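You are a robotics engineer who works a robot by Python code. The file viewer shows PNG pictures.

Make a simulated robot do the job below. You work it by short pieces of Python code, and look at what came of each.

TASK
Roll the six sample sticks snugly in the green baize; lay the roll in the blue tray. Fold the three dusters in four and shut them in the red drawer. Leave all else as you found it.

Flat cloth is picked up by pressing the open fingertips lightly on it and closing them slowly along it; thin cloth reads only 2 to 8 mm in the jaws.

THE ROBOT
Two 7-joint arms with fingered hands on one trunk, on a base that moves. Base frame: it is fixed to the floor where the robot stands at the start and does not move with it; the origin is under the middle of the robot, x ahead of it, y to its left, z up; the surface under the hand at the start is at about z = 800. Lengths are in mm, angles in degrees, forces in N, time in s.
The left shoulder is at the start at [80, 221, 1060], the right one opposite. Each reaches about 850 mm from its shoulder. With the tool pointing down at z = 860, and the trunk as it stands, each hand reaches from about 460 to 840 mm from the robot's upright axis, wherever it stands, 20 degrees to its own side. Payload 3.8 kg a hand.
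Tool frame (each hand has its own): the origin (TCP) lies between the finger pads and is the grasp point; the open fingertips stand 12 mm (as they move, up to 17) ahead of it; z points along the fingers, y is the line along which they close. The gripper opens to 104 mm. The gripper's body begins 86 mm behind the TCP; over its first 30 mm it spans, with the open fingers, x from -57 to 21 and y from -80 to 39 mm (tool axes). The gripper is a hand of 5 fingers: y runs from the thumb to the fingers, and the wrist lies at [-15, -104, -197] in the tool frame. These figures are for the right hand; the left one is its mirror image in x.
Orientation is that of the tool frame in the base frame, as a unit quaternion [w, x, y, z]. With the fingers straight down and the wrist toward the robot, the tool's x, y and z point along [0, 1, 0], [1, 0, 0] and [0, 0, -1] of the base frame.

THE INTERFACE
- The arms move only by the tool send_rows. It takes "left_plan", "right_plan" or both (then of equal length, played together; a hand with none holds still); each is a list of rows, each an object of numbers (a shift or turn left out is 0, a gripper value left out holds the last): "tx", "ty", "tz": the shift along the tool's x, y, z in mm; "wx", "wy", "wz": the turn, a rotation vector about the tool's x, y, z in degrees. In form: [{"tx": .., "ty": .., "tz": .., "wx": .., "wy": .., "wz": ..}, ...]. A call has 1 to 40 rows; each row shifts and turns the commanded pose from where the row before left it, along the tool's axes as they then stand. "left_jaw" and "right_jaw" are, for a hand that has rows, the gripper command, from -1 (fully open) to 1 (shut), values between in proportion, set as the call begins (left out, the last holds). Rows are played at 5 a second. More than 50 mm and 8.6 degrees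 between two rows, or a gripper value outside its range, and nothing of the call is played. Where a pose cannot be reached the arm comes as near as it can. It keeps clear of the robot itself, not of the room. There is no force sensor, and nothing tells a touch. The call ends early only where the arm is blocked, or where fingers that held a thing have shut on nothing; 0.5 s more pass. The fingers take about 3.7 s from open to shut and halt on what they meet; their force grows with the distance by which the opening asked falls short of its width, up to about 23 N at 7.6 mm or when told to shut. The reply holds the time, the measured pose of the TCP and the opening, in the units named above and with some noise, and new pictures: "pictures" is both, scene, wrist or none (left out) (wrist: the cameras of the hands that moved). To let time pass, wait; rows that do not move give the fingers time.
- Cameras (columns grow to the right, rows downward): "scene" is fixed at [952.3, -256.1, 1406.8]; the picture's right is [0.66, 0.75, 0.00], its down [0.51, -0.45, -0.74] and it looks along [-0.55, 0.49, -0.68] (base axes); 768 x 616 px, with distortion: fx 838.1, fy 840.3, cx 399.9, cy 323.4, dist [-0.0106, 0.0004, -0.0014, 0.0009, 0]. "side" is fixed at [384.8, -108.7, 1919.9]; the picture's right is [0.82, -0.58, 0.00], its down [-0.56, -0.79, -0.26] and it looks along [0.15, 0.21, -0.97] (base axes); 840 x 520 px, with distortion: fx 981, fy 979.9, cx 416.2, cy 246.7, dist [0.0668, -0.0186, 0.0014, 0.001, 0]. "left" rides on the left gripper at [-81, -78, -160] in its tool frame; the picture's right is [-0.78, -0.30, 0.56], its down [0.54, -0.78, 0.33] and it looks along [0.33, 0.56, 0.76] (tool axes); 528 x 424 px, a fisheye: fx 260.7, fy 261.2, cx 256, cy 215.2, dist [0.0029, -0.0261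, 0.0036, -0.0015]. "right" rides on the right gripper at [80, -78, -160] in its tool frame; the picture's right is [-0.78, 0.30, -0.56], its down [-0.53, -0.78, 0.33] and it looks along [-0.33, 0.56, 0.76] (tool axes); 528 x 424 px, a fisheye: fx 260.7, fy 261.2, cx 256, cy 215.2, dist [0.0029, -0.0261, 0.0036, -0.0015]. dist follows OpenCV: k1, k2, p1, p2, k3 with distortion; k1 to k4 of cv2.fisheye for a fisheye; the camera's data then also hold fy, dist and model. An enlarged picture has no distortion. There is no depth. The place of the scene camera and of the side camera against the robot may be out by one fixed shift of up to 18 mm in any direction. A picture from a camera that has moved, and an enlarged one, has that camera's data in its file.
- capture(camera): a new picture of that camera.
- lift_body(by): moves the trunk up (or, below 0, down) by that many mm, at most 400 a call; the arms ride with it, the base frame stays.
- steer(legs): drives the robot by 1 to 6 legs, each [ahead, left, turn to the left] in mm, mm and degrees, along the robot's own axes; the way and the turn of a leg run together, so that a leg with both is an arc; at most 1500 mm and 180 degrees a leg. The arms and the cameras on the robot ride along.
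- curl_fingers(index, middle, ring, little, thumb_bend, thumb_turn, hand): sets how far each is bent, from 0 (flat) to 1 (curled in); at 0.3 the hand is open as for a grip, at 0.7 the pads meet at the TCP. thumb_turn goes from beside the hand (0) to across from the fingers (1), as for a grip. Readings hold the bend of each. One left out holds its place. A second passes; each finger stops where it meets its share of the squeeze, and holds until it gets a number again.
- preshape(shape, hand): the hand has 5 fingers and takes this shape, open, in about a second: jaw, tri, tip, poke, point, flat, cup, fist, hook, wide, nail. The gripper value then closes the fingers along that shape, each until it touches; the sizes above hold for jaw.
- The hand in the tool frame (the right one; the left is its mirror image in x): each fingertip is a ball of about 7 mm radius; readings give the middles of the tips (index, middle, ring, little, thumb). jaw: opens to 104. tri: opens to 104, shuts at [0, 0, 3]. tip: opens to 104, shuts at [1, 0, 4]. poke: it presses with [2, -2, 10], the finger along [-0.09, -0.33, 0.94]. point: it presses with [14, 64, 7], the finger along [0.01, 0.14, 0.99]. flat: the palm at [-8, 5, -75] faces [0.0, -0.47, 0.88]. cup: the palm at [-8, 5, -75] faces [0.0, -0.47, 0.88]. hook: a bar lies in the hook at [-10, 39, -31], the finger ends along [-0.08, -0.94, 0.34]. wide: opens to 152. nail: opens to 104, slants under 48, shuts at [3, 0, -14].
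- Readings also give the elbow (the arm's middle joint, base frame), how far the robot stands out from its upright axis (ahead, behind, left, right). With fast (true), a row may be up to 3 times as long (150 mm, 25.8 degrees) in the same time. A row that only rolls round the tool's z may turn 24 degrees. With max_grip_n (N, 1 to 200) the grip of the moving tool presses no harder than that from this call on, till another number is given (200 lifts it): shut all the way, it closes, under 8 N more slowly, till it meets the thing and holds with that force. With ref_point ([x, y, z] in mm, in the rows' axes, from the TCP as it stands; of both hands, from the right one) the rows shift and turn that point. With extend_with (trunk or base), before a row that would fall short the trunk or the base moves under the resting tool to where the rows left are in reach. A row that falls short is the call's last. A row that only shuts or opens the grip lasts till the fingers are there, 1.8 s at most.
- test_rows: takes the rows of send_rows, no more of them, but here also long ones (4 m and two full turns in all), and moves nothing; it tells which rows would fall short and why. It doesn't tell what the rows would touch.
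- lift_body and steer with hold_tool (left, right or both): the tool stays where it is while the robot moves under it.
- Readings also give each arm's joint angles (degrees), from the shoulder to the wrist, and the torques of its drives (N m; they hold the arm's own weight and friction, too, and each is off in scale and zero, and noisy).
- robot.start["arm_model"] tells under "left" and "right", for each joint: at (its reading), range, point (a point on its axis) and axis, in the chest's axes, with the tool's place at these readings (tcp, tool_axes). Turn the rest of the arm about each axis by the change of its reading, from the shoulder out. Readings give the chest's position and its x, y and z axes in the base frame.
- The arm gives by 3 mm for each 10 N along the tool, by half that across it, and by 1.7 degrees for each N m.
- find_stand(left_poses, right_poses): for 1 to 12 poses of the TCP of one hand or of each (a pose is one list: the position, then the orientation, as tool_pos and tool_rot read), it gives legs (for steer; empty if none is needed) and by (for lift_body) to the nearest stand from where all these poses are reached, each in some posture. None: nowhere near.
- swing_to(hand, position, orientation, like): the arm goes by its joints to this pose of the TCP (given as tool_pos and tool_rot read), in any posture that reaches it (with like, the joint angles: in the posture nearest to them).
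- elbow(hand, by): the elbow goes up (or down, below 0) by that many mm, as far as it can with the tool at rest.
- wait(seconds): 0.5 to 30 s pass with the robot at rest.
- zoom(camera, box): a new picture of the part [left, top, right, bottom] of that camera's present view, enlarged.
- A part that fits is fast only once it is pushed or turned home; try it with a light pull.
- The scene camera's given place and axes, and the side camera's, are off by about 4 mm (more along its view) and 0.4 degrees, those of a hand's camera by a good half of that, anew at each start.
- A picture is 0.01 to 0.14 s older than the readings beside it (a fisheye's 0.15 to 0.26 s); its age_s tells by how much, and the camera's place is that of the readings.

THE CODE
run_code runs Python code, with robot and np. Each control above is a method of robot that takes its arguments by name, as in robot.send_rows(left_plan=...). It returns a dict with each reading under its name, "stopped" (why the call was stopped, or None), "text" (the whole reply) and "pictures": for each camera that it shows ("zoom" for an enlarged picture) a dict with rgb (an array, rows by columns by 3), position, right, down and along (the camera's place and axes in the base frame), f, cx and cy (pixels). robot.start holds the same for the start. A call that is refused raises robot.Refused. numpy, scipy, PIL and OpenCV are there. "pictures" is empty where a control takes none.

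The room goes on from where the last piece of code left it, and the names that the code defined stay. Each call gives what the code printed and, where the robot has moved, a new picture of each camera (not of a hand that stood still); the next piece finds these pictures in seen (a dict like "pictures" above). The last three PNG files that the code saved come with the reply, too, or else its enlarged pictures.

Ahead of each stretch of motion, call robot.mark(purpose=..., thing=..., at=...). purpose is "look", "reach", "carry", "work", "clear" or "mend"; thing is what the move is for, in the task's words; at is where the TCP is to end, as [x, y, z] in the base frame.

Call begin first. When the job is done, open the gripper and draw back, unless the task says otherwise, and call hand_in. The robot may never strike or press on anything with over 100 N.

Request:
begin()

```text
The code runs in /workdir/runs/start0.
time_s: 0.0
left_tool_pos: [417.0, 230.2, 1008.6]
left_tool_rot: [0.004, 0.707, 0.707, 0.001]
left_width: 103.8
left_shape: jaw
left_bend: [0.3, 0.3, 0.3, 0.3, 0.3, 0.97]
left_fingertips: [[-6.5, 57.8, 2.9], [10.8, 58.4, 3.7], [26.5, 59.6, 0.0], [43.0, 56.7, -19.4], [0.4, -59.1, 1.9]]
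left_joint angles: [67.8, 65.8, -17.4, 139.1, 74.6, -107.2, 54.0]
left_joint torques: [6.81, 3.85, 5.44, -1.18, -0.63, 0.47, 0.09]
left_elbow: [200.1, 484.0, 1006.0]
right_tool_pos: [561.6, -197.7, 894.1]
right_tool_rot: [0.001, 0.706, 0.708, 0.002]
right_width: 103.8
right_shape: jaw
right_bend: [0.3, 0.3, 0.3, 0.3, 0.3, 0.97]
right_fingertips: [[5.3, 58.4, 3.3], [-10.8, 58.8, 3.5], [-28.5, 59.0, -0.7], [-42.9, 56.7, -18.9], [0.1, -58.8, 2.0]]
right_joint angles: [58.4, 42.3, -29.8, 116.6, 40.2, -97.1, 39.4]
right_joint torques: [8.93, 2.5, 6.65, 1.19, -0.75, 0.65, -0.08]
right_elbow: [256.0, -406.9, 915.0]
trunk travel left (down, up): [-148.0, 309.0]
robot x, y, heading: [1.3, -1.2, 0.1]
stands out: [640.0, 330.0, 560.0, 490.0]
chest position: [41.8, 0.1, 1069.3]
chest axes: [[0.9692, 0.0, -0.2464], [0.0, 1.0, 0.0], [0.2464, 0.0, 0.9692]]
at 0 s; pictures: scene, right, left, side
```

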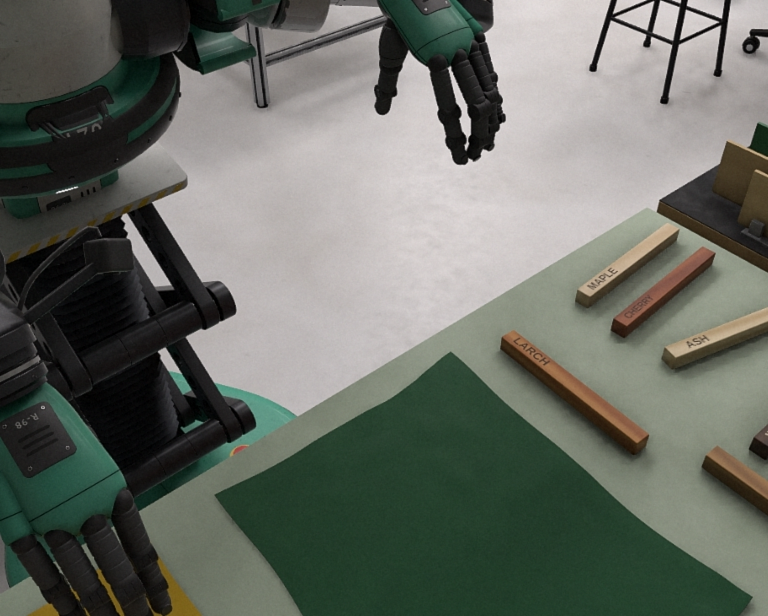

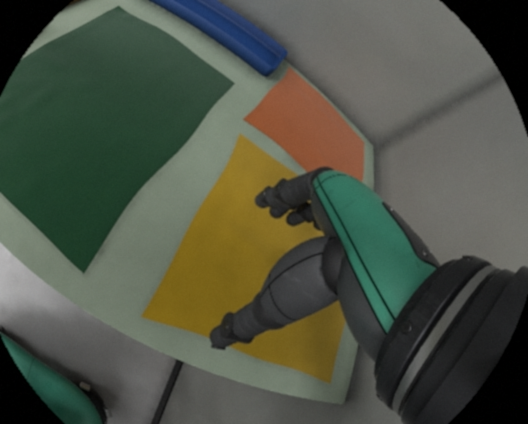

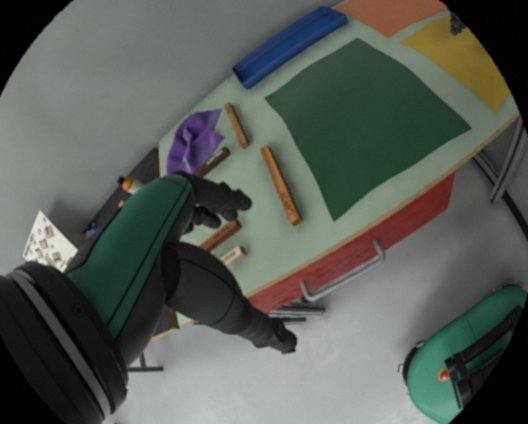

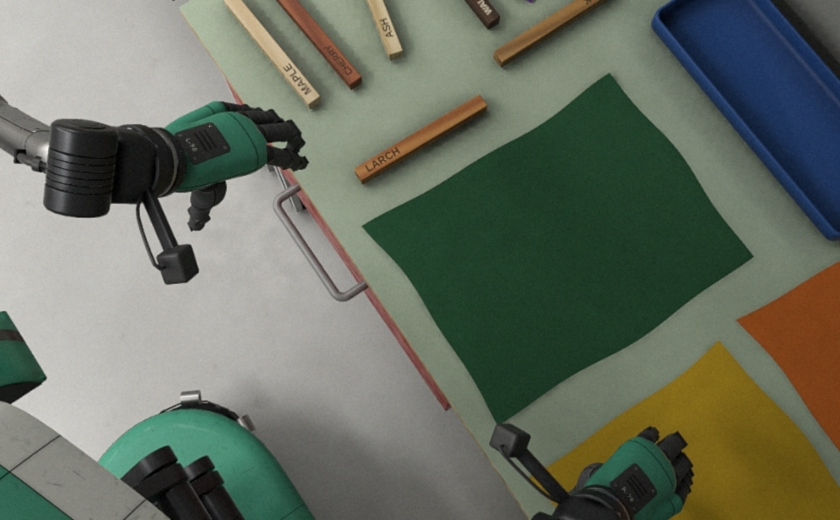

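```python
import pprint, os
s=robot.start
print(s.keys())
for k,v in s['pictures'].items():
    print(k,{a:(b if a!='rgb' else b.shape) for a,b in v.items()})
pprint.pprint(s['arm_model'])
print(s['text'])
print([m for m in dir(robot) if not m.startswith('_')])
print(os.listdir('.'))
```

```text
dict_keys(['stopped', 'text', 'time_s', 'left_tool_pos', 'left_tool_rot', 'left_width', 'left_shape', 'left_bend', 'left_fingertips', 'left_joint angles', 'left_joint torques', 'left_elbow', 'right_tool_pos', 'right_tool_rot', 'right_width', 'right_shape', 'right_bend', 'right_fingertips', 'right_joint angles', 'right_joint torques', 'right_elbow', 'trunk travel left (down, up)', 'robot x, y, heading', 'stands out', 'chest position', 'chest axes', 'pictures', 'arm_model'])
scene {'position': array([ 952.3, -256.1, 1406.8]), 'right': array([0.6635, 0.7481, 0.    ]), 'down': array([ 0.5061, -0.4489, -0.7365]), 'along': array([-0.551 ,  0.4887, -0.6765]), 'f': 838.1, 'cx': 399.9, 'cy': 323.4, 'fy': 840.3, 'dist': array([-0.0106,  0.0004, -0.0014,  0.0009,  0.    ]), 'model': 'radial', 'age_s': 0.039, 'rgb': (616, 768, 3)}
right {'position': array([ 482.3, -116.7, 1053.5]), 'right': array([ 0.2966, -0.7766,  0.5558]), 'down': array([-0.7738, -0.5365, -0.3368]), 'along': array([ 0.5597, -0.3301, -0.76  ]), 'f': 260.7, 'cx': 256.0, 'cy': 215.2, 'fy': 261.2, 'dist': array([ 0.0029, -0.0261,  0.0036, -0.0015]), 'model': 'fisheye', 'age_s': 0.24, 'rgb': (424, 528, 3)}
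left {'position': array([ 337.4,  150. , 1168.2]), 'right': array([-0.2914, -0.7792, -0.555 ]), 'down': array([-0.7754,  0.532 , -0.3399]), 'along': array([ 0.5602,  0.3313, -0.7592]), 'f': 260.7, 'cx': 256.0, 'cy': 215.2, 'fy': 261.2, 'dist': array([ 0.0029, -0.0261,  0.0036, -0.0015]), 'model': 'fisheye', 'age_s': 0.193, 'rgb': (424, 528, 3)}
side {'position': array([ 384.8, -108.7, 1919.9]), 'right': array([ 0.8169, -0.5768,  0.    ]), 'down': array([-0.5569, -0.7887, -0.2604]), 'along': array([ 0.1502,  0.2127, -0.9655]), 'f': 981.0, 'cx': 416.2, 'cy': 246.7, 'fy': 979.9, 'dist': array([ 0.0668, -0.0186,  0.0014,  0.001 ,  0.    ]), 'model': 'radial', 'age_s': 0.063, 'rgb': (520, 840, 3)}
{'left': {'at': [67.76, 65.78, -17.4, 139.13, 74.56, -107.23, 53.99],
          'axis': [[0.0, -1.0, 0.0],
                   [0.3782, 0.0, 0.9257],
                   [-0.3797, -0.912, 0.1551],
                   [0.6925, -0.3914, -0.6061],
                   [-0.1143, 0.7699, -0.6278],
                   [-0.5023, -0.59, -0.6321],
                   [-0.7848, 0.0041, 0.6198]],
          'point': [[39.6, 152.1, 0.2],
                    [39.6, 221.1, 0.2],
                    [72.9, 301.0, -13.4],
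                    [168.7, 483.8, -22.0],
                    [201.7, 417.9, 58.3],
                    [227.2, 246.1, 198.3],
                    [270.4, 245.9, 164.2]],
          'range': [[-66.0, 170.0],
                    [-23.0, 147.0],
                    [-147.0, 147.0],
                    [2.0, 144.0],
                    [-164.0, 164.0],
                    [-115.0, 115.0],
                    [-172.0, 172.0]],
          'slides': [False, False, False, False, False, False, False],
          'tcp': [378.3, 230.1, 34.1],
          'tool_axes': [[0.0016, 1.0, -0.0046],
                        [0.9673, -0.0004, 0.2538],
                        [0.2537, -0.0048, -0.9673]]},
 'right': {'at': [58.38, 42.28, -29.77, 116.58, 40.23, -97.06, 39.42],
           'axis': [[0.0, -1.0, 0.0],
                    [-0.5241, 0.0, -0.8516],
                    [0.6301, -0.6728, -0.3878],
                    [-0.2371, -0.6422, 0.7289],
                    [0.3793, 0.6296, 0.678],
                    [0.3966, -0.7727, 0.4956],
                    [0.783, 0.0029, -0.622]],
           'point': [[39.6, -152.1, 0.2],
                     [39.6, -221.1, 0.2],
                     [94.8, -280.1, -33.8],
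                     [245.5, -406.7, -96.4],
                     [311.8, -353.6, -28.0],
                     [396.4, -213.2, 123.2],
                     [439.5, -213.0, 89.0]],
           'range': [[-66.0, 170.0],
                     [-23.0, 147.0],
                     [-147.0, 147.0],
                     [2.0, 144.0],
                     [-164.0, 164.0],
                     [-115.0, 115.0],
                     [-172.0, 172.0]],
           'slides': [False, False, False, False, False, False, False],
           'tcp': [547.0, -197.5, -41.5],
           'tool_axes': [[-0.0021, 1.0, 0.0021],
                         [0.968, 0.0015, 0.251],
                         [0.251, 0.0025, -0.968]]}}
time_s: 0.0
left_tool_pos: [417.0, 230.2, 1008.6]
left_tool_rot: [0.004, 0.707, 0.707, 0.001]
left_width: 103.8
left_shape: jaw
left_bend: [0.3, 0.3, 0.3, 0.3, 0.3, 0.97]
left_fingertips: [[-6.5, 57.8, 2.9], [10.8, 58.4, 3.7], [26.5, 59.6, 0.0], [43.0, 56.7, -19.4], [0.4, -59.1, 1.9]]
left_joint angles: [67.8, 65.8, -17.4, 139.1, 74.6, -107.2, 54.0]
left_joint torques: [6.81, 3.85, 5.44, -1.18, -0.63, 0.47, 0.09]
left_elbow: [200.1, 484.0, 1006.0]
right_tool_pos: [561.6, -197.7, 894.1]
right_tool_rot: [0.001, 0.706, 0.708, 0.002]
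right_width: 103.8
right_shape: jaw
right_bend: [0.3, 0.3, 0.3, 0.3, 0.3, 0.97]
right_fingertips: [[5.3, 58.4, 3.3], [-10.8, 58.8, 3.5], [-28.5, 59.0, -0.7], [-42.9, 56.7, -18.9], [0.1, -58.8, 2.0]]
right_joint angles: [58.4, 42.3, -29.8, 116.6, 40.2, -97.1, 39.4]
right_joint torques: [8.93, 2.5, 6.65, 1.19, -0.75, 0.65, -0.08]
right_elbow: [256.0, -406.9, 915.0]
trunk travel left (down, up): [-148.0, 309.0]
robot x, y, heading: [1.3, -1.2, 0.1]
stands out: [640.0, 330.0, 560.0, 490.0]
chest position: [41.8, 0.1, 1069.3]
chest axes: [[0.9692, 0.0, -0.2464], [0.0, 1.0, 0.0], [0.2464, 0.0, 0.9692]]
['Refused', 'start']
['now.json', '.link', '.new', '.mark', '.shown', 'printed.txt', 'pics']
at 0 s; pictures: none, as the robot has not moved
```

```python
import cv2
from PIL import Image
from scipy.spatial.transform import Rotation as Rot
np.set_printoptions(precision=1,suppress=True,linewidth=160)
def camR(c): return np.array([c['right'],c['down'],c['along']],float)
def camK(c): return np.array([[c['f'],0,c['cx']],[0,c.get('fy',c['f']),c['cy']],[0,0,1.]])
def proj(c,P):
    P=np.asarray(P,float); sh=P.shape[:-1]
    X=(P.reshape(-1,3)-np.asarray(c['position']))@camR(c).T
    m=c.get('model'); d=np.asarray(c.get('dist',[0]*5),float)
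    if m=='fisheye':
        r=np.hypot(X[:,0],X[:,1])+1e-9; th=np.arctan2(r,X[:,2])
        td=th*(1+d[0]*th**2+d[1]*th**4+d[2]*th**6+d[3]*th**8)
        x=X[:,0]/r*td; y=X[:,1]/r*td
        bad=th>1.35
    else:
        z=np.maximum(X[:,2],1e-3)
        a=X[:,0]/z; b=X[:,1]/z; r2=a*a+b*b
        if len(d)<5: d=np.zeros(5)
        k=1+d[0]*r2+d[1]*r2**2+d[4]*r2**3
        x=a*k+2*d[2]*a*b+d[3]*(r2+2*a*a); y=b*k+d[2]*(r2+2*b*b)+2*d[3]*a*b
        bad=(X[:,2]<1)|(r2>1.5)
    u=c['f']*x+c['cx']; v=c.get('fy',c['f'])*y+c['cy']
    u[bad]=-1e4; v[bad]=-1e4
    return np.stack([u,v],-1).reshape(sh+(2,))
def ray(c,uv):
    uv=np.asarray(uv,float).reshape(-1,1,2)
    m=c.get('model'); d=np.asarray(c.get('dist',[0]*5),float)
    if m=='fisheye':
        x=(uv[:,0,0]-c['cx'])/c['f']; y=(uv[:,0,1]-c['cy'])/c['fy']
        td=np.hypot(x,y)+1e-9; th=td.copy()
        for _ in range(20):
            f=th*(1+d[0]*th**2+d[1]*th**4+d[2]*th**6+d[3]*th**8)-td
            fp=1+3*d[0]*th**2+5*d[1]*th**4+7*d[2]*th**6+9*d[3]*th**8
            th-=f/fp
        D=np.stack([x/td*np.sin(th),y/td*np.sin(th),np.cos(th)],-1)
    else:
        n=cv2.undistortPoints(uv,camK(c),d if len(d)>=4 else None)[:,0]
        D=np.c_[n,np.ones(len(n))]
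    D=D@camR(c); return D/np.linalg.norm(D,axis=1,keepdims=True)
def onz(c,uv,z=800):
    D=ray(c,uv); p=np.asarray(c['position'],float)
    return (p+D*((z-p[2])/D[:,2])[:,None]).squeeze()
def tri(obs):
    A=np.zeros((3,3)); b=np.zeros(3); L=[]
    for c,uv in obs:
        d=ray(c,uv)[0]; M=np.eye(3)-np.outer(d,d); A+=M; b+=M@c['position']; L.append((M,np.asarray(c['position'])))
    X=np.linalg.solve(A,b); return X,[round(float(np.linalg.norm(M@(X-p))),1) for M,p in L]
def ortho(c,xr=(380,1050),yr=(-550,750),z=800,s=1.0,grid=50,gain=1.0):
    # up = +x, left = +y
    xs=np.arange(xr[1],xr[0],-1/s); ys=np.arange(yr[1],yr[0],-1/s)
    Y,X=np.meshgrid(ys,xs); uv=proj(c,np.stack([X,Y,np.full_like(X,z)],-1)).astype(np.float32)
    im=cv2.remap(np.ascontiguousarray(c['rgb']),uv[...,0],uv[...,1],cv2.INTER_CUBIC)
    if gain!=1: im=(255*(im/255.)**(1/gain)).astype(np.uint8)
    if grid:
        ov=im.copy()
        for x in range(int(np.ceil(xr[0]/grid))*grid,int(xr[1]),grid):
            r=int(round((xr[1]-x)*s)); cv2.line(ov,(0,r),(im.shape[1],r),(255,255,255),1)
        for y in range(int(np.ceil(yr[0]/grid))*grid,int(yr[1]),grid):
            q=int(round((yr[1]-y)*s)); cv2.line(ov,(q,0),(q,im.shape[0]),(255,255,255),1)
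        im=cv2.addWeighted(ov,0.25,im,0.75,0)
        for x in range(int(np.ceil(xr[0]/grid))*grid,int(xr[1]),grid):
            r=int(round((xr[1]-x)*s)); cv2.putText(im,str(x),(2,r+4),0,0.38,(255,255,0),1,cv2.LINE_AA)
        for y in range(int(np.ceil(yr[0]/grid))*grid,int(yr[1]),grid):
            q=int(round((yr[1]-y)*s)); cv2.putText(im,str(y),(q-12,12),0,0.38,(255,255,0),1,cv2.LINE_AA)
    return im
def save(im,n): Image.fromarray(im).save(n)
P0=robot.start['pictures']
save(ortho(P0['side'],gain=1.3),'a.png'); save(ortho(P0['scene'],gain=1.3),'b.png')
save(np.vstack([ortho(P0['left'],gain=1.3),ortho(P0['right'],gain=1.3)]),'c.png')
```

```text
at 0 s; pictures: a.png, b.png, c.png
```

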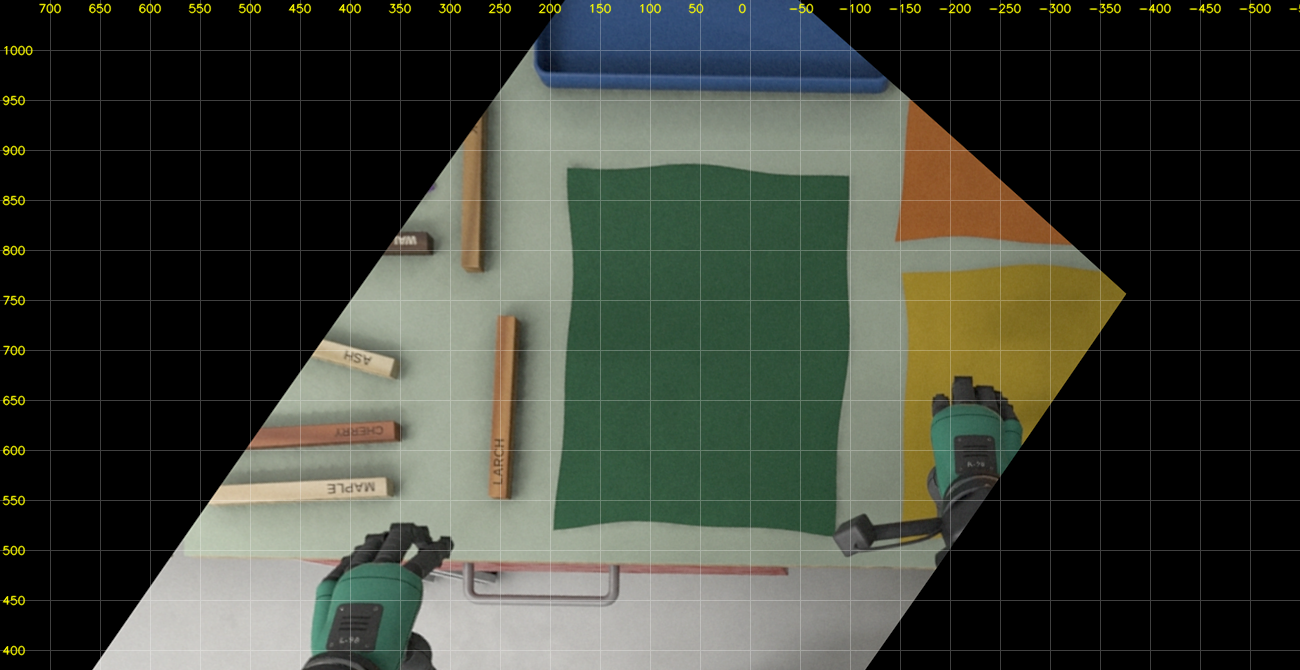

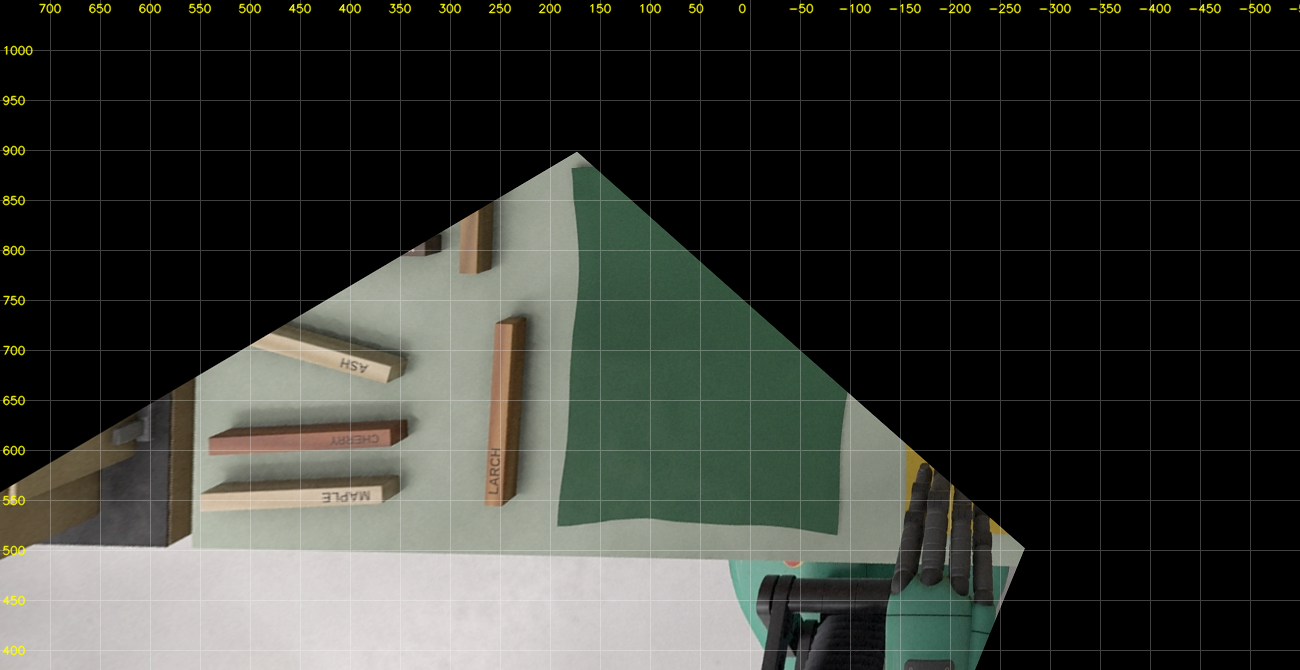

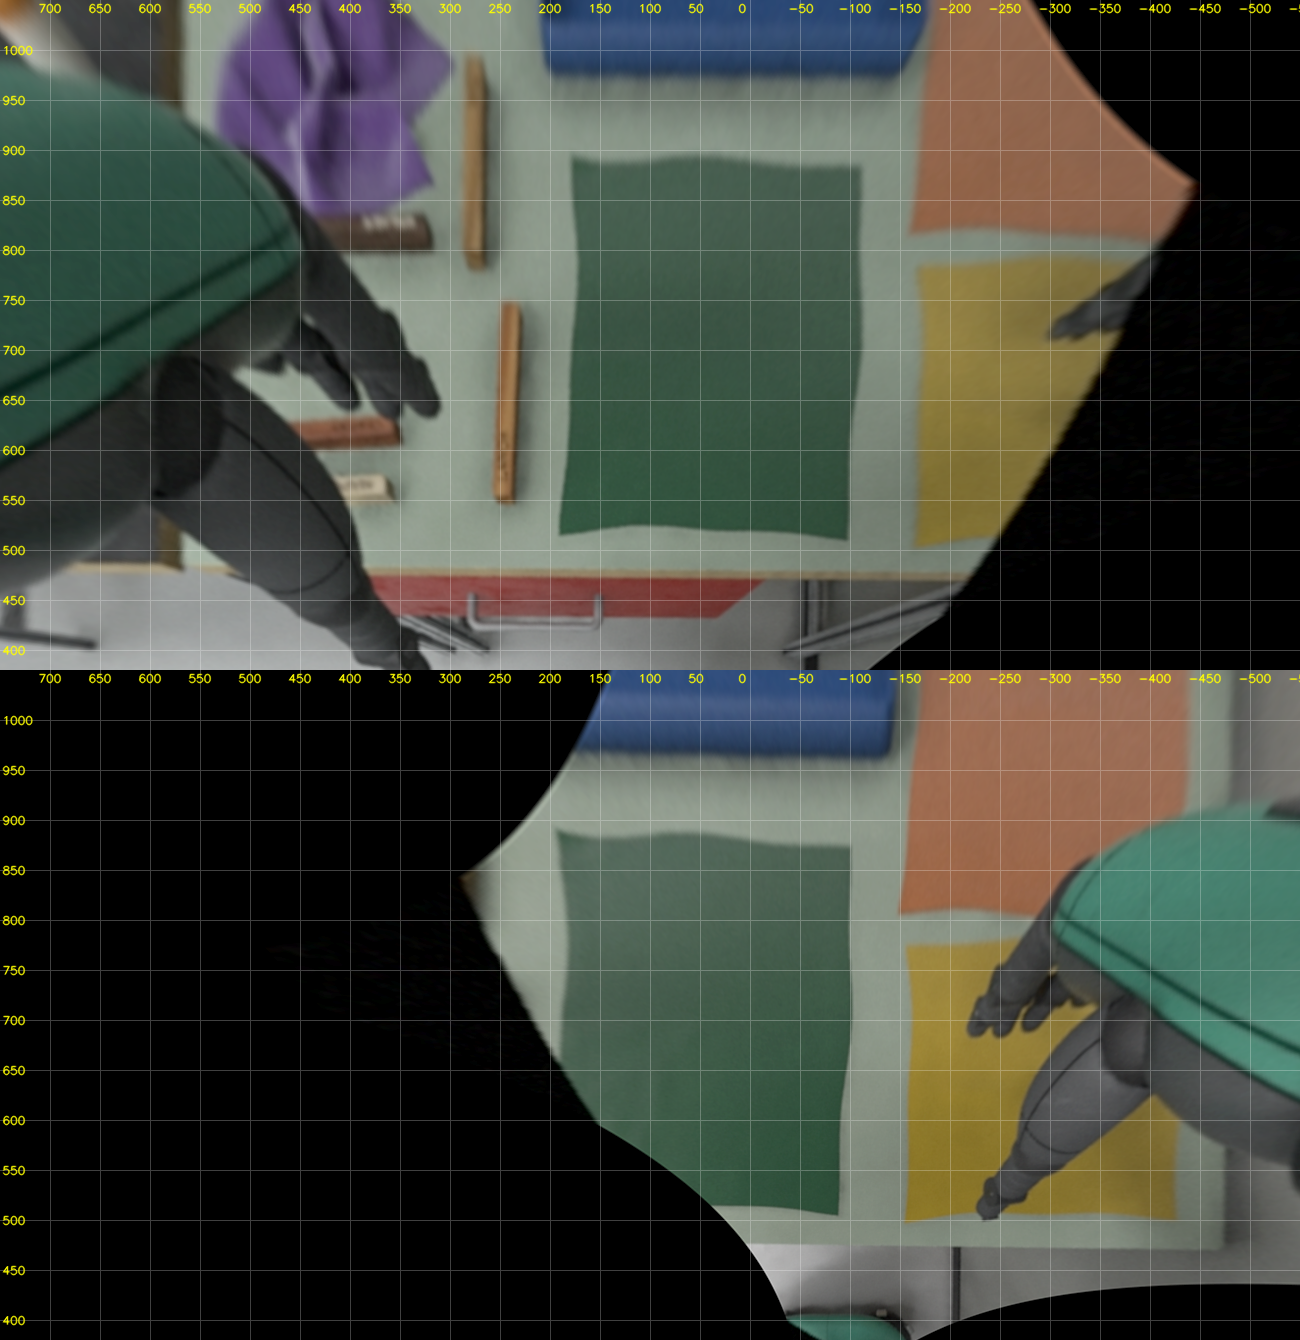

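```python
z1=robot.zoom(camera='left',box=[110,60,290,210])['pictures']['zoom']
z2=robot.zoom(camera='left',box=[220,160,480,370])['pictures']['zoom']
z3=robot.zoom(camera='right',box=[160,0,400,200])['pictures']['zoom']
print({a:(b if a!='rgb' else b.shape) for a,b in z1.items()})
```

```text
{'position': array([ 337.4,  150. , 1168.2]), 'right': array([-0.3, -0.8, -0.6]), 'down': array([-0.8,  0.5, -0.3]), 'along': array([ 0.6,  0.3, -0.8]), 'f': 592.9, 'cx': 439.1, 'cy': 502.9, 'age_s': 0.193, 'rgb': (528, 528, 3)}
at 0 s; pictures: 002_zoom.png, 003_zoom.png, 004_zoom.png
```

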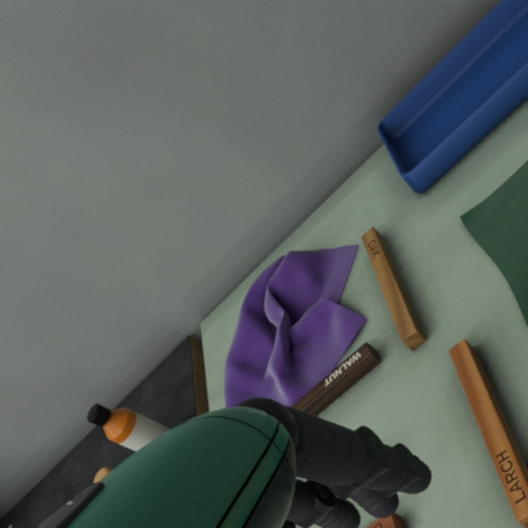

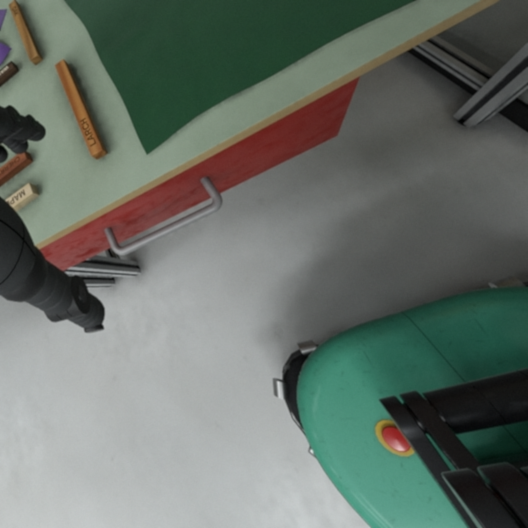

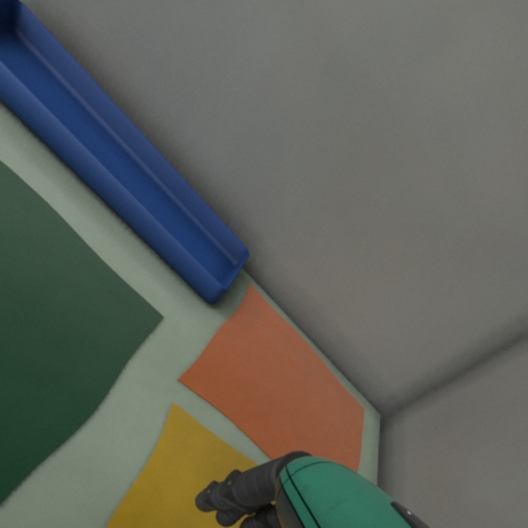

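```python
save(ortho(z1,xr=(700,1250),yr=(0,750),s=1.5,gain=1.4),'a.png')
save(ortho(z3,xr=(700,1300),yr=(-600,250),s=1.3,gain=1.4),'b.png')
save(ortho(P0['side'],xr=(800,1200),yr=(-300,350),s=1.5,gain=1.4),'c.png')
# baize corners
print(tri([(P0['side'],(362,225)),(P0['scene'],(451,352))]))
print(tri([(P0['side'],(611,73)),(P0['scene'],(753,597))]))
print(tri([(P0['side'],(499,425)),(P0['scene'],(215,494))]))
print(tri([(P0['side'],(362,225)),(z2,(147,154))]))
print(tri([(P0['side'],(611,73)),(z1,(460,217))]))
print(tri([(P0['side'],(753,257)),(z3,(164,318))]))
print(tri([(P0['side'],(737,320)),(z3,(178,380))]))
print(tri([(P0['side'],(719,341)),(z3,(174,403))]))
```

```text
(array([522. , 197.8, 794.5]), [0.9, 0.9])
(array([883.3, 180.2, 799.9]), [1.1, 1.1])
(array([515.2, -85.4, 799.3]), [0.2, 0.2])
(array([521.3, 195.9, 789.3]), [4.3, 4.3])
(array([880.8, 178.6, 806.9]), [0.8, 0.8])
(array([ 874.1, -101.1,  799. ]), [2.0, 2.0])
(array([ 811.2, -148.2,  796.3]), [2.1, 2.1])
(array([ 778.1, -155.6,  797.3]), [2.6, 2.6])
at 0 s; pictures: a.png, b.png, c.png
```

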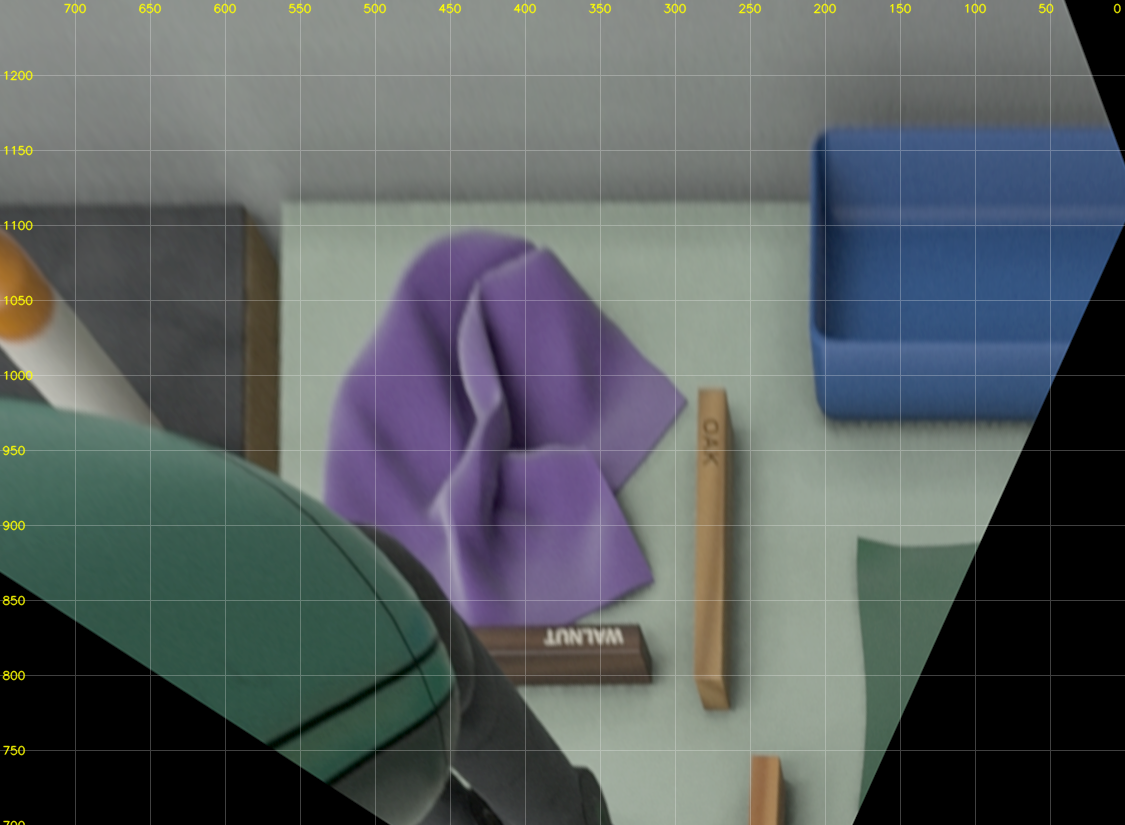

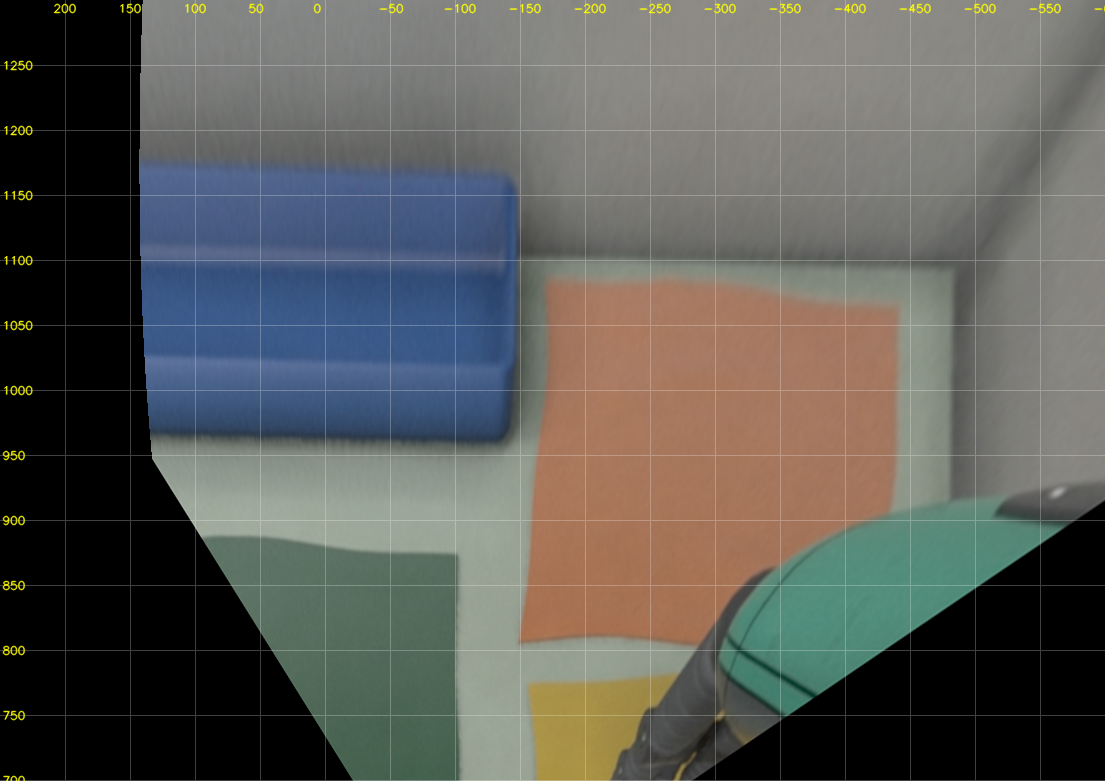

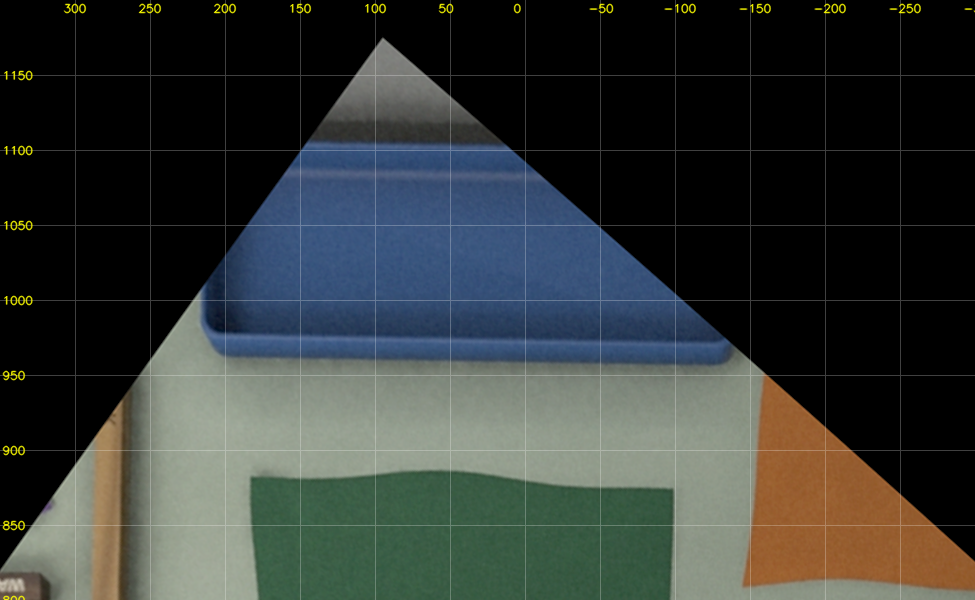

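```python
z4=robot.zoom(camera='right',box=[20,250,380,424])['pictures']['zoom']
z5=robot.zoom(camera='side',box=[220,130,420,330])['pictures']['zoom']
z6=robot.zoom(camera='scene',box=[480,200,768,488])['pictures']['zoom']
print(onz(P0['right'],[(180,362),(160,420)],0))
print(onz(P0['left'],[(505,205),(527,245)],0))
print(onz(P0['right'],[(345,402),(372,146)],800))
```

```text
[[ 440.  -493.     0. ]
 [ 158.4 -502.9    0. ]]
[[ 471.1 -486.4    0. ]
 [ 252.4 -480.1    0. ]]
[[ 474.2 -476.   800. ]
 [1088.5 -477.6  800. ]]
at 0 s; pictures: 005_zoom.png, 006_zoom.png, 007_zoom.png
```

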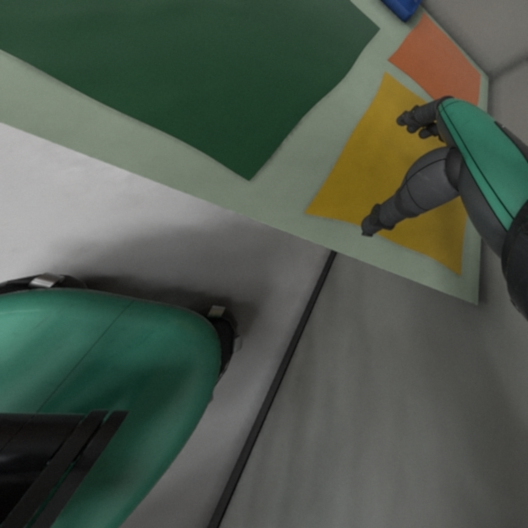

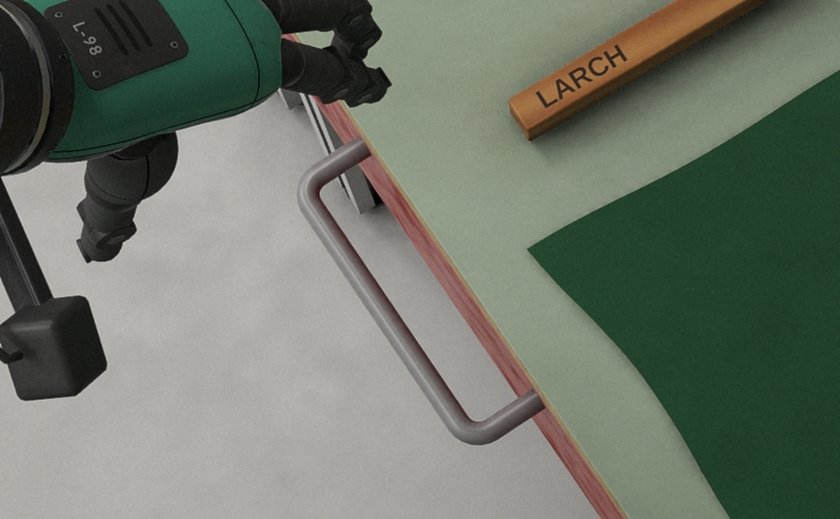

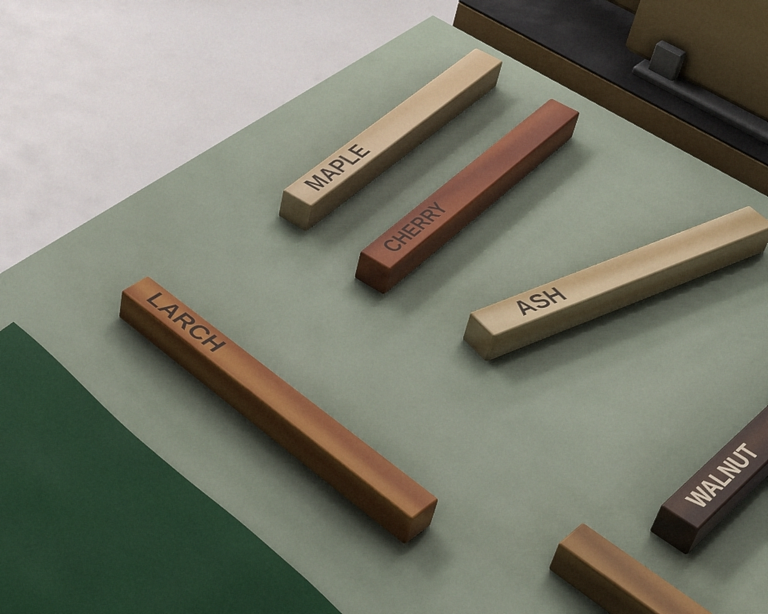

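```python
for n,c in dict(larch=[(121,293),(147,276),(437,500),(410,518)],maple=[(283,190),(309,203),(502,62),(476,48)],cherry=[(360,252),(388,267),(579,114),(552,98)],ash=[(470,313),(494,334),(771,224),(749,206)]).items():
    p=onz(z6,c,816); print(n,p.mean(0),np.linalg.norm(p[0]-p[1]),np.linalg.norm(p[1]-p[2]),np.degrees(np.arctan2(*((p[2]+p[3]-p[0]-p[1])[[1,0]]))))
for z in (812,814,816,818): print(z,onz(z6,(410,518),z),onz(z6,(406,543),799), onz(z6,(388,267),z),onz(z6,(384,293),799))
print('handle',tri([(z5,(306,190)),(z2,(117,253))]),tri([(z5,(477,436)),(z2,(219,204))]))
print('drawer right bottom',tri([(P0['side'],(447,411)),(z2,(339,135))]))
print('base',onz(z4,[(222,340),(48,280),(215,310)],150),onz(z2,[(300,380),(280,388)],150))
print(onz(z2,[(385,400),(450,470)],400),onz(P0['side'],[(165,447),(205,457)],400))
print(tri([(P0['scene'],(228,288)),(P0['side'],(158,452))]),tri([(P0['scene'],(245,410)),(P0['side'],(200,462))]))
```

```text
larch [644.4 237.8 816. ] 18.1383935394569 177.93876190628663 -3.2746352232719227
maple [562.6 440.4 816. ] 15.422745412449117 175.09918451699497 92.13283807906828
cherry [617.8 431.9 816. ] 15.889521996593738 175.11921146883748 92.4386418606859
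ash [706.4 430.6 816. ] 16.177243534045832 175.55728691877007 74.59800028587858
812 [730.5 227.6 812. ] [732.9 225.7 799. ] [627.3 348.5 812. ] [630.5 344.9 799. ]
814 [731.3 226.  814. ] [732.9 225.7 799. ] [628.4 346.4 814. ] [630.5 344.9 799. ]
816 [732.  224.4 816. ] [732.9 225.7 799. ] [629.5 344.4 816. ] [630.5 344.9 799. ]
818 [732.7 222.8 818. ] [732.9 225.7 799. ] [630.6 342.4 818. ] [630.5 344.9 799. ]
handle (array([463.6, 336.7, 632.2]), [0.0, 0.0]) (array([454.9, 158.5, 684.1]), [6.3, 6.3])
drawer right bottom (array([487. , -29.3, 601.9]), [6.3, 6.3])
base [[ 159.8 -227.   150. ]
 [ 211.7  187.9  150. ]
 [ 216.4 -164.8  150. ]] [[163.3 225.3 150. ]
 [159.2 271.7 150. ]]
[[159.4 117.3 400. ]
 [ 79.6 102.7 400. ]] [[130.2 189.  400. ]
 [171.3 141.4 400. ]]
(array([170.2, 132.8, 694.6]), [1.7, 1.7]) (array([169.5, 128.5, 458.5]), [1.6, 1.6])
at 0 s; pictures: none, as the robot has not moved
```

```python
from scipy.optimize import least_squares
AM=robot.start['arm_model']
ST=dict(robot.start)
def q2R(q): return Rot.from_quat([q[1],q[2],q[3],q[0]])
def R2q(R):
    x,y,z,w=R.as_quat(); return [float(w),float(x),float(y),float(z)]
DOWN=Rot.from_matrix(np.array([[0,1,0],[1,0,0],[0,0,-1.]]).T)
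def ori(yaw=0,pitch=0,roll=0):
    # yaw about base z; pitch>0: fingers point ahead (towards tool y); roll about the heading
    return Rot.from_euler('z',yaw,degrees=True)*Rot.from_euler('y',-pitch,degrees=True)*Rot.from_euler('x',roll,degrees=True)*DOWN
def fk(h,q,chest=None):
    m=AM[h]; R=np.eye(3); t=np.zeros(3); pts=[]
    for i in range(7):
        a=np.array(m['axis'][i]); a/=np.linalg.norm(a); p=np.array(m['point'][i])
        pts.append(R@p+t)
        Ri=Rot.from_rotvec(a*np.radians(q[i]-m['at'][i])).as_matrix()
        t=R@(p-Ri@p)+t; R=R@Ri
    cp,cA=chest if chest is not None else (ST['chest position'],ST['chest axes'])
    cp=np.array(cp); C=np.array(cA).T
    return cp+C@(R@np.array(m['tcp'])+t), C@R@np.array(m['tool_axes']).T, np.array([cp+C@p for p in pts])
def ik(h,p,R,chest=None,q0=None,w=0.02):
    m=AM[h]; q0=np.array(ST[h+'_joint angles'] if q0 is None else q0,float); rg=np.array(m['range'])
    def f(q):
        P,M,_=fk(h,q,chest)
        return np.r_[P-p,200*(Rot.from_matrix(M)*R.inv()).as_rotvec(),w*(q-q0)]
    r=least_squares(f,np.clip(q0,rg[:,0]+2.1,rg[:,1]-2.1),bounds=(rg[:,0]+2,rg[:,1]-2))
    return r.x,float(np.linalg.norm(r.fun[:6])),fk(h,r.x,chest)[2][3]
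def pose(p,R): return [float(v) for v in p]+R2q(R)
Lp=[pose((562,445,812),ori(2)),pose((805,405,812),ori(0)),pose((644,240,812),ori(-93)),pose((870,277,812),ori(-91)),pose((736,45,830),ori(0)),pose((875,120,812),ori(0)),pose((530,120,812),ori(0))]
Rp=[pose((875,-30,812),ori(0)),pose((530,-30,812),ori(0))]
r=robot.find_stand(left_poses=Lp,right_poses=Rp); print(r['text'])
r=robot.find_stand(right_poses=[pose((736,45,812),ori(0)),pose((1022,38,820),ori(0))]); print(r['text'])
r=robot.find_stand(left_poses=[pose((1022,238,812),ori(0))]); print(r['text'])
r=robot.test_rows(right_plan=[dict(ty=350,tz=80)]); print(r['text'])
r=robot.test_rows(right_plan=[dict(ty=450,tz=80)]); print(r['text'])
for y in (100,130,160): 
    d=ray(P0['scene'],(187,180))[0]; p=P0['scene']['position']; print(p+d*(y-p[1])/d[1])
```

```text
legs: None
by: None
legs: [[225.0, 0.0, 0.0], [0.0, 0.0, 30.0]]
by: -100.0
legs: [[225.0, 0.0, 0.0], [0.0, 0.0, -30.0]]
by: -100.0
right hand would fall short: row 1 (row 1: the arm is stretched; short by 107.0 mm and 0.0 degrees; no clear posture reaches the last pose from here; it does with the base 100.0 mm ahead and 0.0 to the left and the trunk moved by -150.0; with extend_with the robot looks for a place from which the rows are in reach)
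right fingertips at the last pose, as now bent (base frame): [[970.0, -191.0, 813.0], [971.0, -208.0, 812.0], [971.0, -225.0, 816.0], [969.0, -240.0, 835.0], [853.0, -197.0, 814.0]]
right hand would fall short: row 1 (row 1: the arm is stretched; short by 207.0 mm and 0.0 degrees; no clear posture reaches the last pose from here; it does with the base 200.0 mm ahead and 0.0 to the left and the trunk moved by -150.0; with extend_with the robot looks for a place from which the rows are in reach)
right fingertips at the last pose, as now bent (base frame): [[1070.0, -191.0, 814.0], [1071.0, -208.0, 813.0], [1071.0, -225.0, 816.0], [1069.0, -240.0, 835.0], [953.0, -197.0, 814.0]]
[186.9 100.  883.8]
[122.4 130.  839.8]
[ 57.9 160.  795.7]
at 0 s; pictures: scene, side
```

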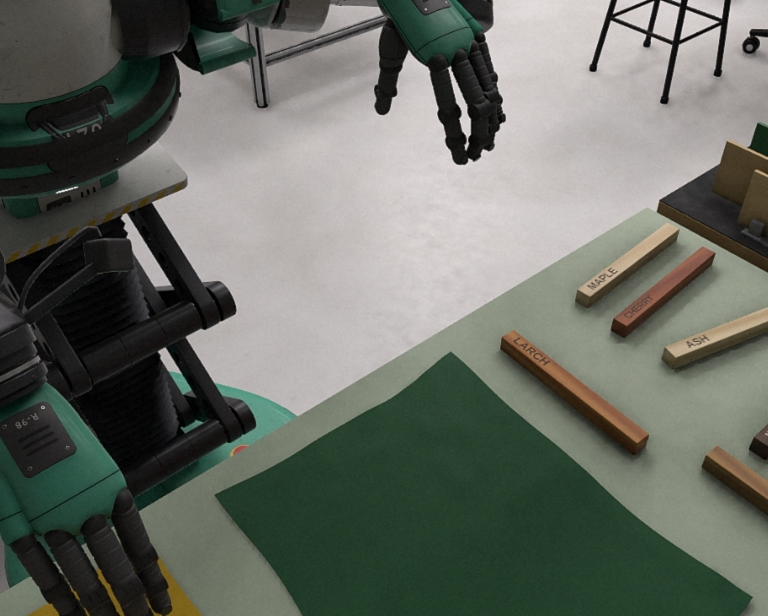

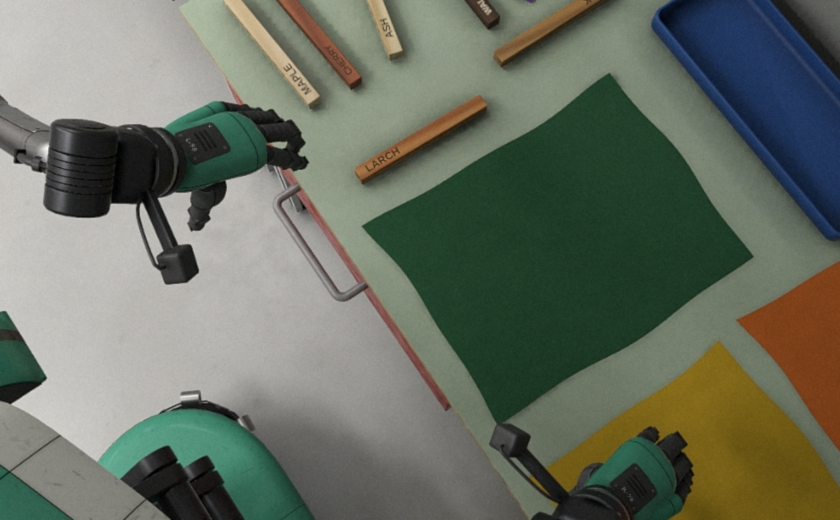

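```python
cp0=np.array(ST['chest position']); cA0=ST['chest axes']
tests=[('left','maple',(562,445,812),ori(2)),('left','walnut',(805,405,812),ori(0)),('left','larch',(644,240,812),ori(-93)),('left','oak',(870,277,812),ori(-91)),('left','oakup',(870,277,880),ori(-91)),('left','bundle',(736,45,830),ori(0)),('left','far',(875,120,812),ori(0)),('left','near',(530,120,812),ori(0)),('right','far',(875,-30,812),ori(0)),('right','near',(530,-30,812),ori(0)),('right','nearup',(600,-30,930),ori(0))]
for b in [(130,100,0),(130,100,120),(170,100,150),(110,60,100)]:
    print(b)
    for h,n,p,R in tests:
        q,e,el=ik(h,np.array(p),R,(cp0+b,cA0)); print('  ',h,n,round(e,1),q.round(0),el.round(0))
for nm,a,bb in [('sticks',Lp[:5],None),('far',[Lp[5]],[Rp[0]]),('near',[Lp[6]],[Rp[1]]),('both',Lp[5:],Rp)]:
    r=robot.find_stand(left_poses=a,**({'right_poses':bb} if bb else {})); print(nm,r['text'])
```

```text
(130, 100, 0)
   left maple 0.0 [ -3.  43.  25. 137.  43. -86.  18.] [175. 528. 855.]
   left walnut 0.0 [ 65.  46. -40.  83.  47. -70.  23.] [393. 517. 941.]
   left larch 0.0 [ 56.  38. -32.  97.  85. -93. -54.] [390. 487. 897.]
   left oak 38.9 [ 95.   8. -32.  11.  69. -84. -94.] [ 502.  347. 1038.]
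   left oakup 37.8 [101.   8. -32.  11.  69. -89. -90.] [ 502.  348. 1068.]
   left bundle 0.0 [ 78.   9. -64.  85.  28. -90.  61.] [479. 340. 944.]
   left far 0.0 [ 86.   3. -58.  47.  33. -68.  39.] [493. 310. 981.]
   left near 0.0 [  63.   30.  -68.  136.   23. -111.   78.] [418. 442. 891.]
   right far 0.0 [ 76.  14. -43.  60.  28. -72.  28.] [ 475. -174.  944.]
   right near 19.6 [  47.   47.  -46.  142.   30. -103.   63.] [ 344. -321.  892.]
   right nearup 0.0 [  65.   39.  -36.  133.   43. -113.   56.] [ 409. -291.  926.]
(130, 100, 120)
   left maple 0.0 [-16.  48.  14. 127.  34. -61.  24.] [139. 542. 999.]
   left walnut 0.0 [ 57.  42. -44.  75.  42. -55.  23.] [ 382.  502. 1025.]
   left larch 0.0 [ 48.  36. -37.  89.  81. -81. -65.] [366. 480. 988.]
   left oak 52.3 [  85.    8.  -32.   11.   70.  -73. -100.] [ 493.  345. 1105.]
   left oakup 42.8 [ 90.   8. -32.  11.  70. -79. -97.] [ 499.  346. 1134.]
   left bundle 0.0 [ 67.   8. -68.  78.  18. -78.  63.] [ 452.  336. 1013.]
   left far 0.1 [ 79.  -4. -60.  30.  29. -52.  39.] [ 479.  275. 1070.]
   left near 0.0 [ 47.  33. -74. 127.   5. -94.  76.] [360. 455. 965.]
   right far 0.0 [ 70.  11. -45.  48.  25. -56.  28.] [ 461. -156. 1031.]
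   right near 0.0 [ 25.  50. -49. 137.   7. -82.  64.] [ 266. -332.  983.]
   right nearup 0.0 [ 44.  43. -40. 134.  26. -97.  54.] [ 343. -305.  993.]
(170, 100, 150)
   left maple 0.0 [ 35.  96. -66. 130.  13. -35.  83.] [ 259.  614. 1220.]
   left walnut 0.0 [ 49.  47. -43.  83.  39. -53.  28.] [ 389.  521. 1046.]
   left larch 0.0 [ 40.  41. -38.  96.  80. -76. -64.] [ 374.  499. 1011.]
   left oak 31.9 [  81.    8.  -31.   11.   69.  -75. -102.] [ 528.  346. 1120.]
   left oakup 20.1 [ 87.   8. -31.  11.  69. -82. -98.] [ 536.  348. 1149.]
   left bundle 0.0 [ 62.  11. -70.  85.  14. -79.  67.] [ 474.  349. 1021.]
   left far 0.0 [ 71.   5. -62.  50.  23. -57.  47.] [ 502.  319. 1059.]
   left near 0.0 [ 42.  34. -78. 128.  -3. -94.  80.] [375. 459. 983.]
   right far 0.0 [ 61.  17. -46.  62.  22. -59.  34.] [ 472. -184. 1028.]
   right near 0.0 [ 19.  54. -54. 139.  -2. -79.  70.] [ 283. -342. 1019.]
   right nearup 0.0 [ 36.  47. -42. 140.  21. -95.  59.] [ 351. -321. 1020.]
(110, 60, 100)
   left maple 0.0 [-11.  46.  19. 122.  41. -64.  14.] [133. 497. 970.]
   left walnut 0.0 [ 61.  42. -42.  67.  47. -55.  14.] [ 374.  461. 1018.]
   left larch 0.0 [ 50.  37. -33.  84.  83. -86. -70.] [353. 445. 978.]
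   left oak 65.1 [  87.   11.  -34.   11.   72.  -73. -102.] [ 474.  320. 1095.]
   left oakup 57.3 [ 92.  11. -33.  11.  70. -80. -98.] [ 479.  322. 1124.]
   left bundle 0.0 [ 68.  13. -64.  81.  22. -78.  58.] [ 433.  322. 1000.]
   left far 0.1 [ 82.  -2. -58.  27.  33. -51.  32.] [ 466.  247. 1064.]
   left near 0.0 [ 46.  40. -66. 130.  10. -92.  72.] [329. 446. 961.]
   right far 0.1 [ 77.   2. -46.  34.  24. -54.  28.] [ 460. -149. 1045.]
   right near 0.0 [ 33.  41. -53. 133.   7. -90.  62.] [ 283. -334.  941.]
   right nearup 0.0 [  52.   33.  -44.  128.   25. -103.   55.] [ 365. -304.  972.]
sticks legs: [[225.0, 75.0, 0.0], [0.0, 0.0, -30.0]]
by: -100.0
far legs: [[225.0, 75.0, 0.0]]
by: 0.0
near legs: []
by: 0.0
both legs: [[225.0, -150.0, 0.0], [0.0, 0.0, 30.0]]
by: 0.0
at 0 s; pictures: scene, side
```

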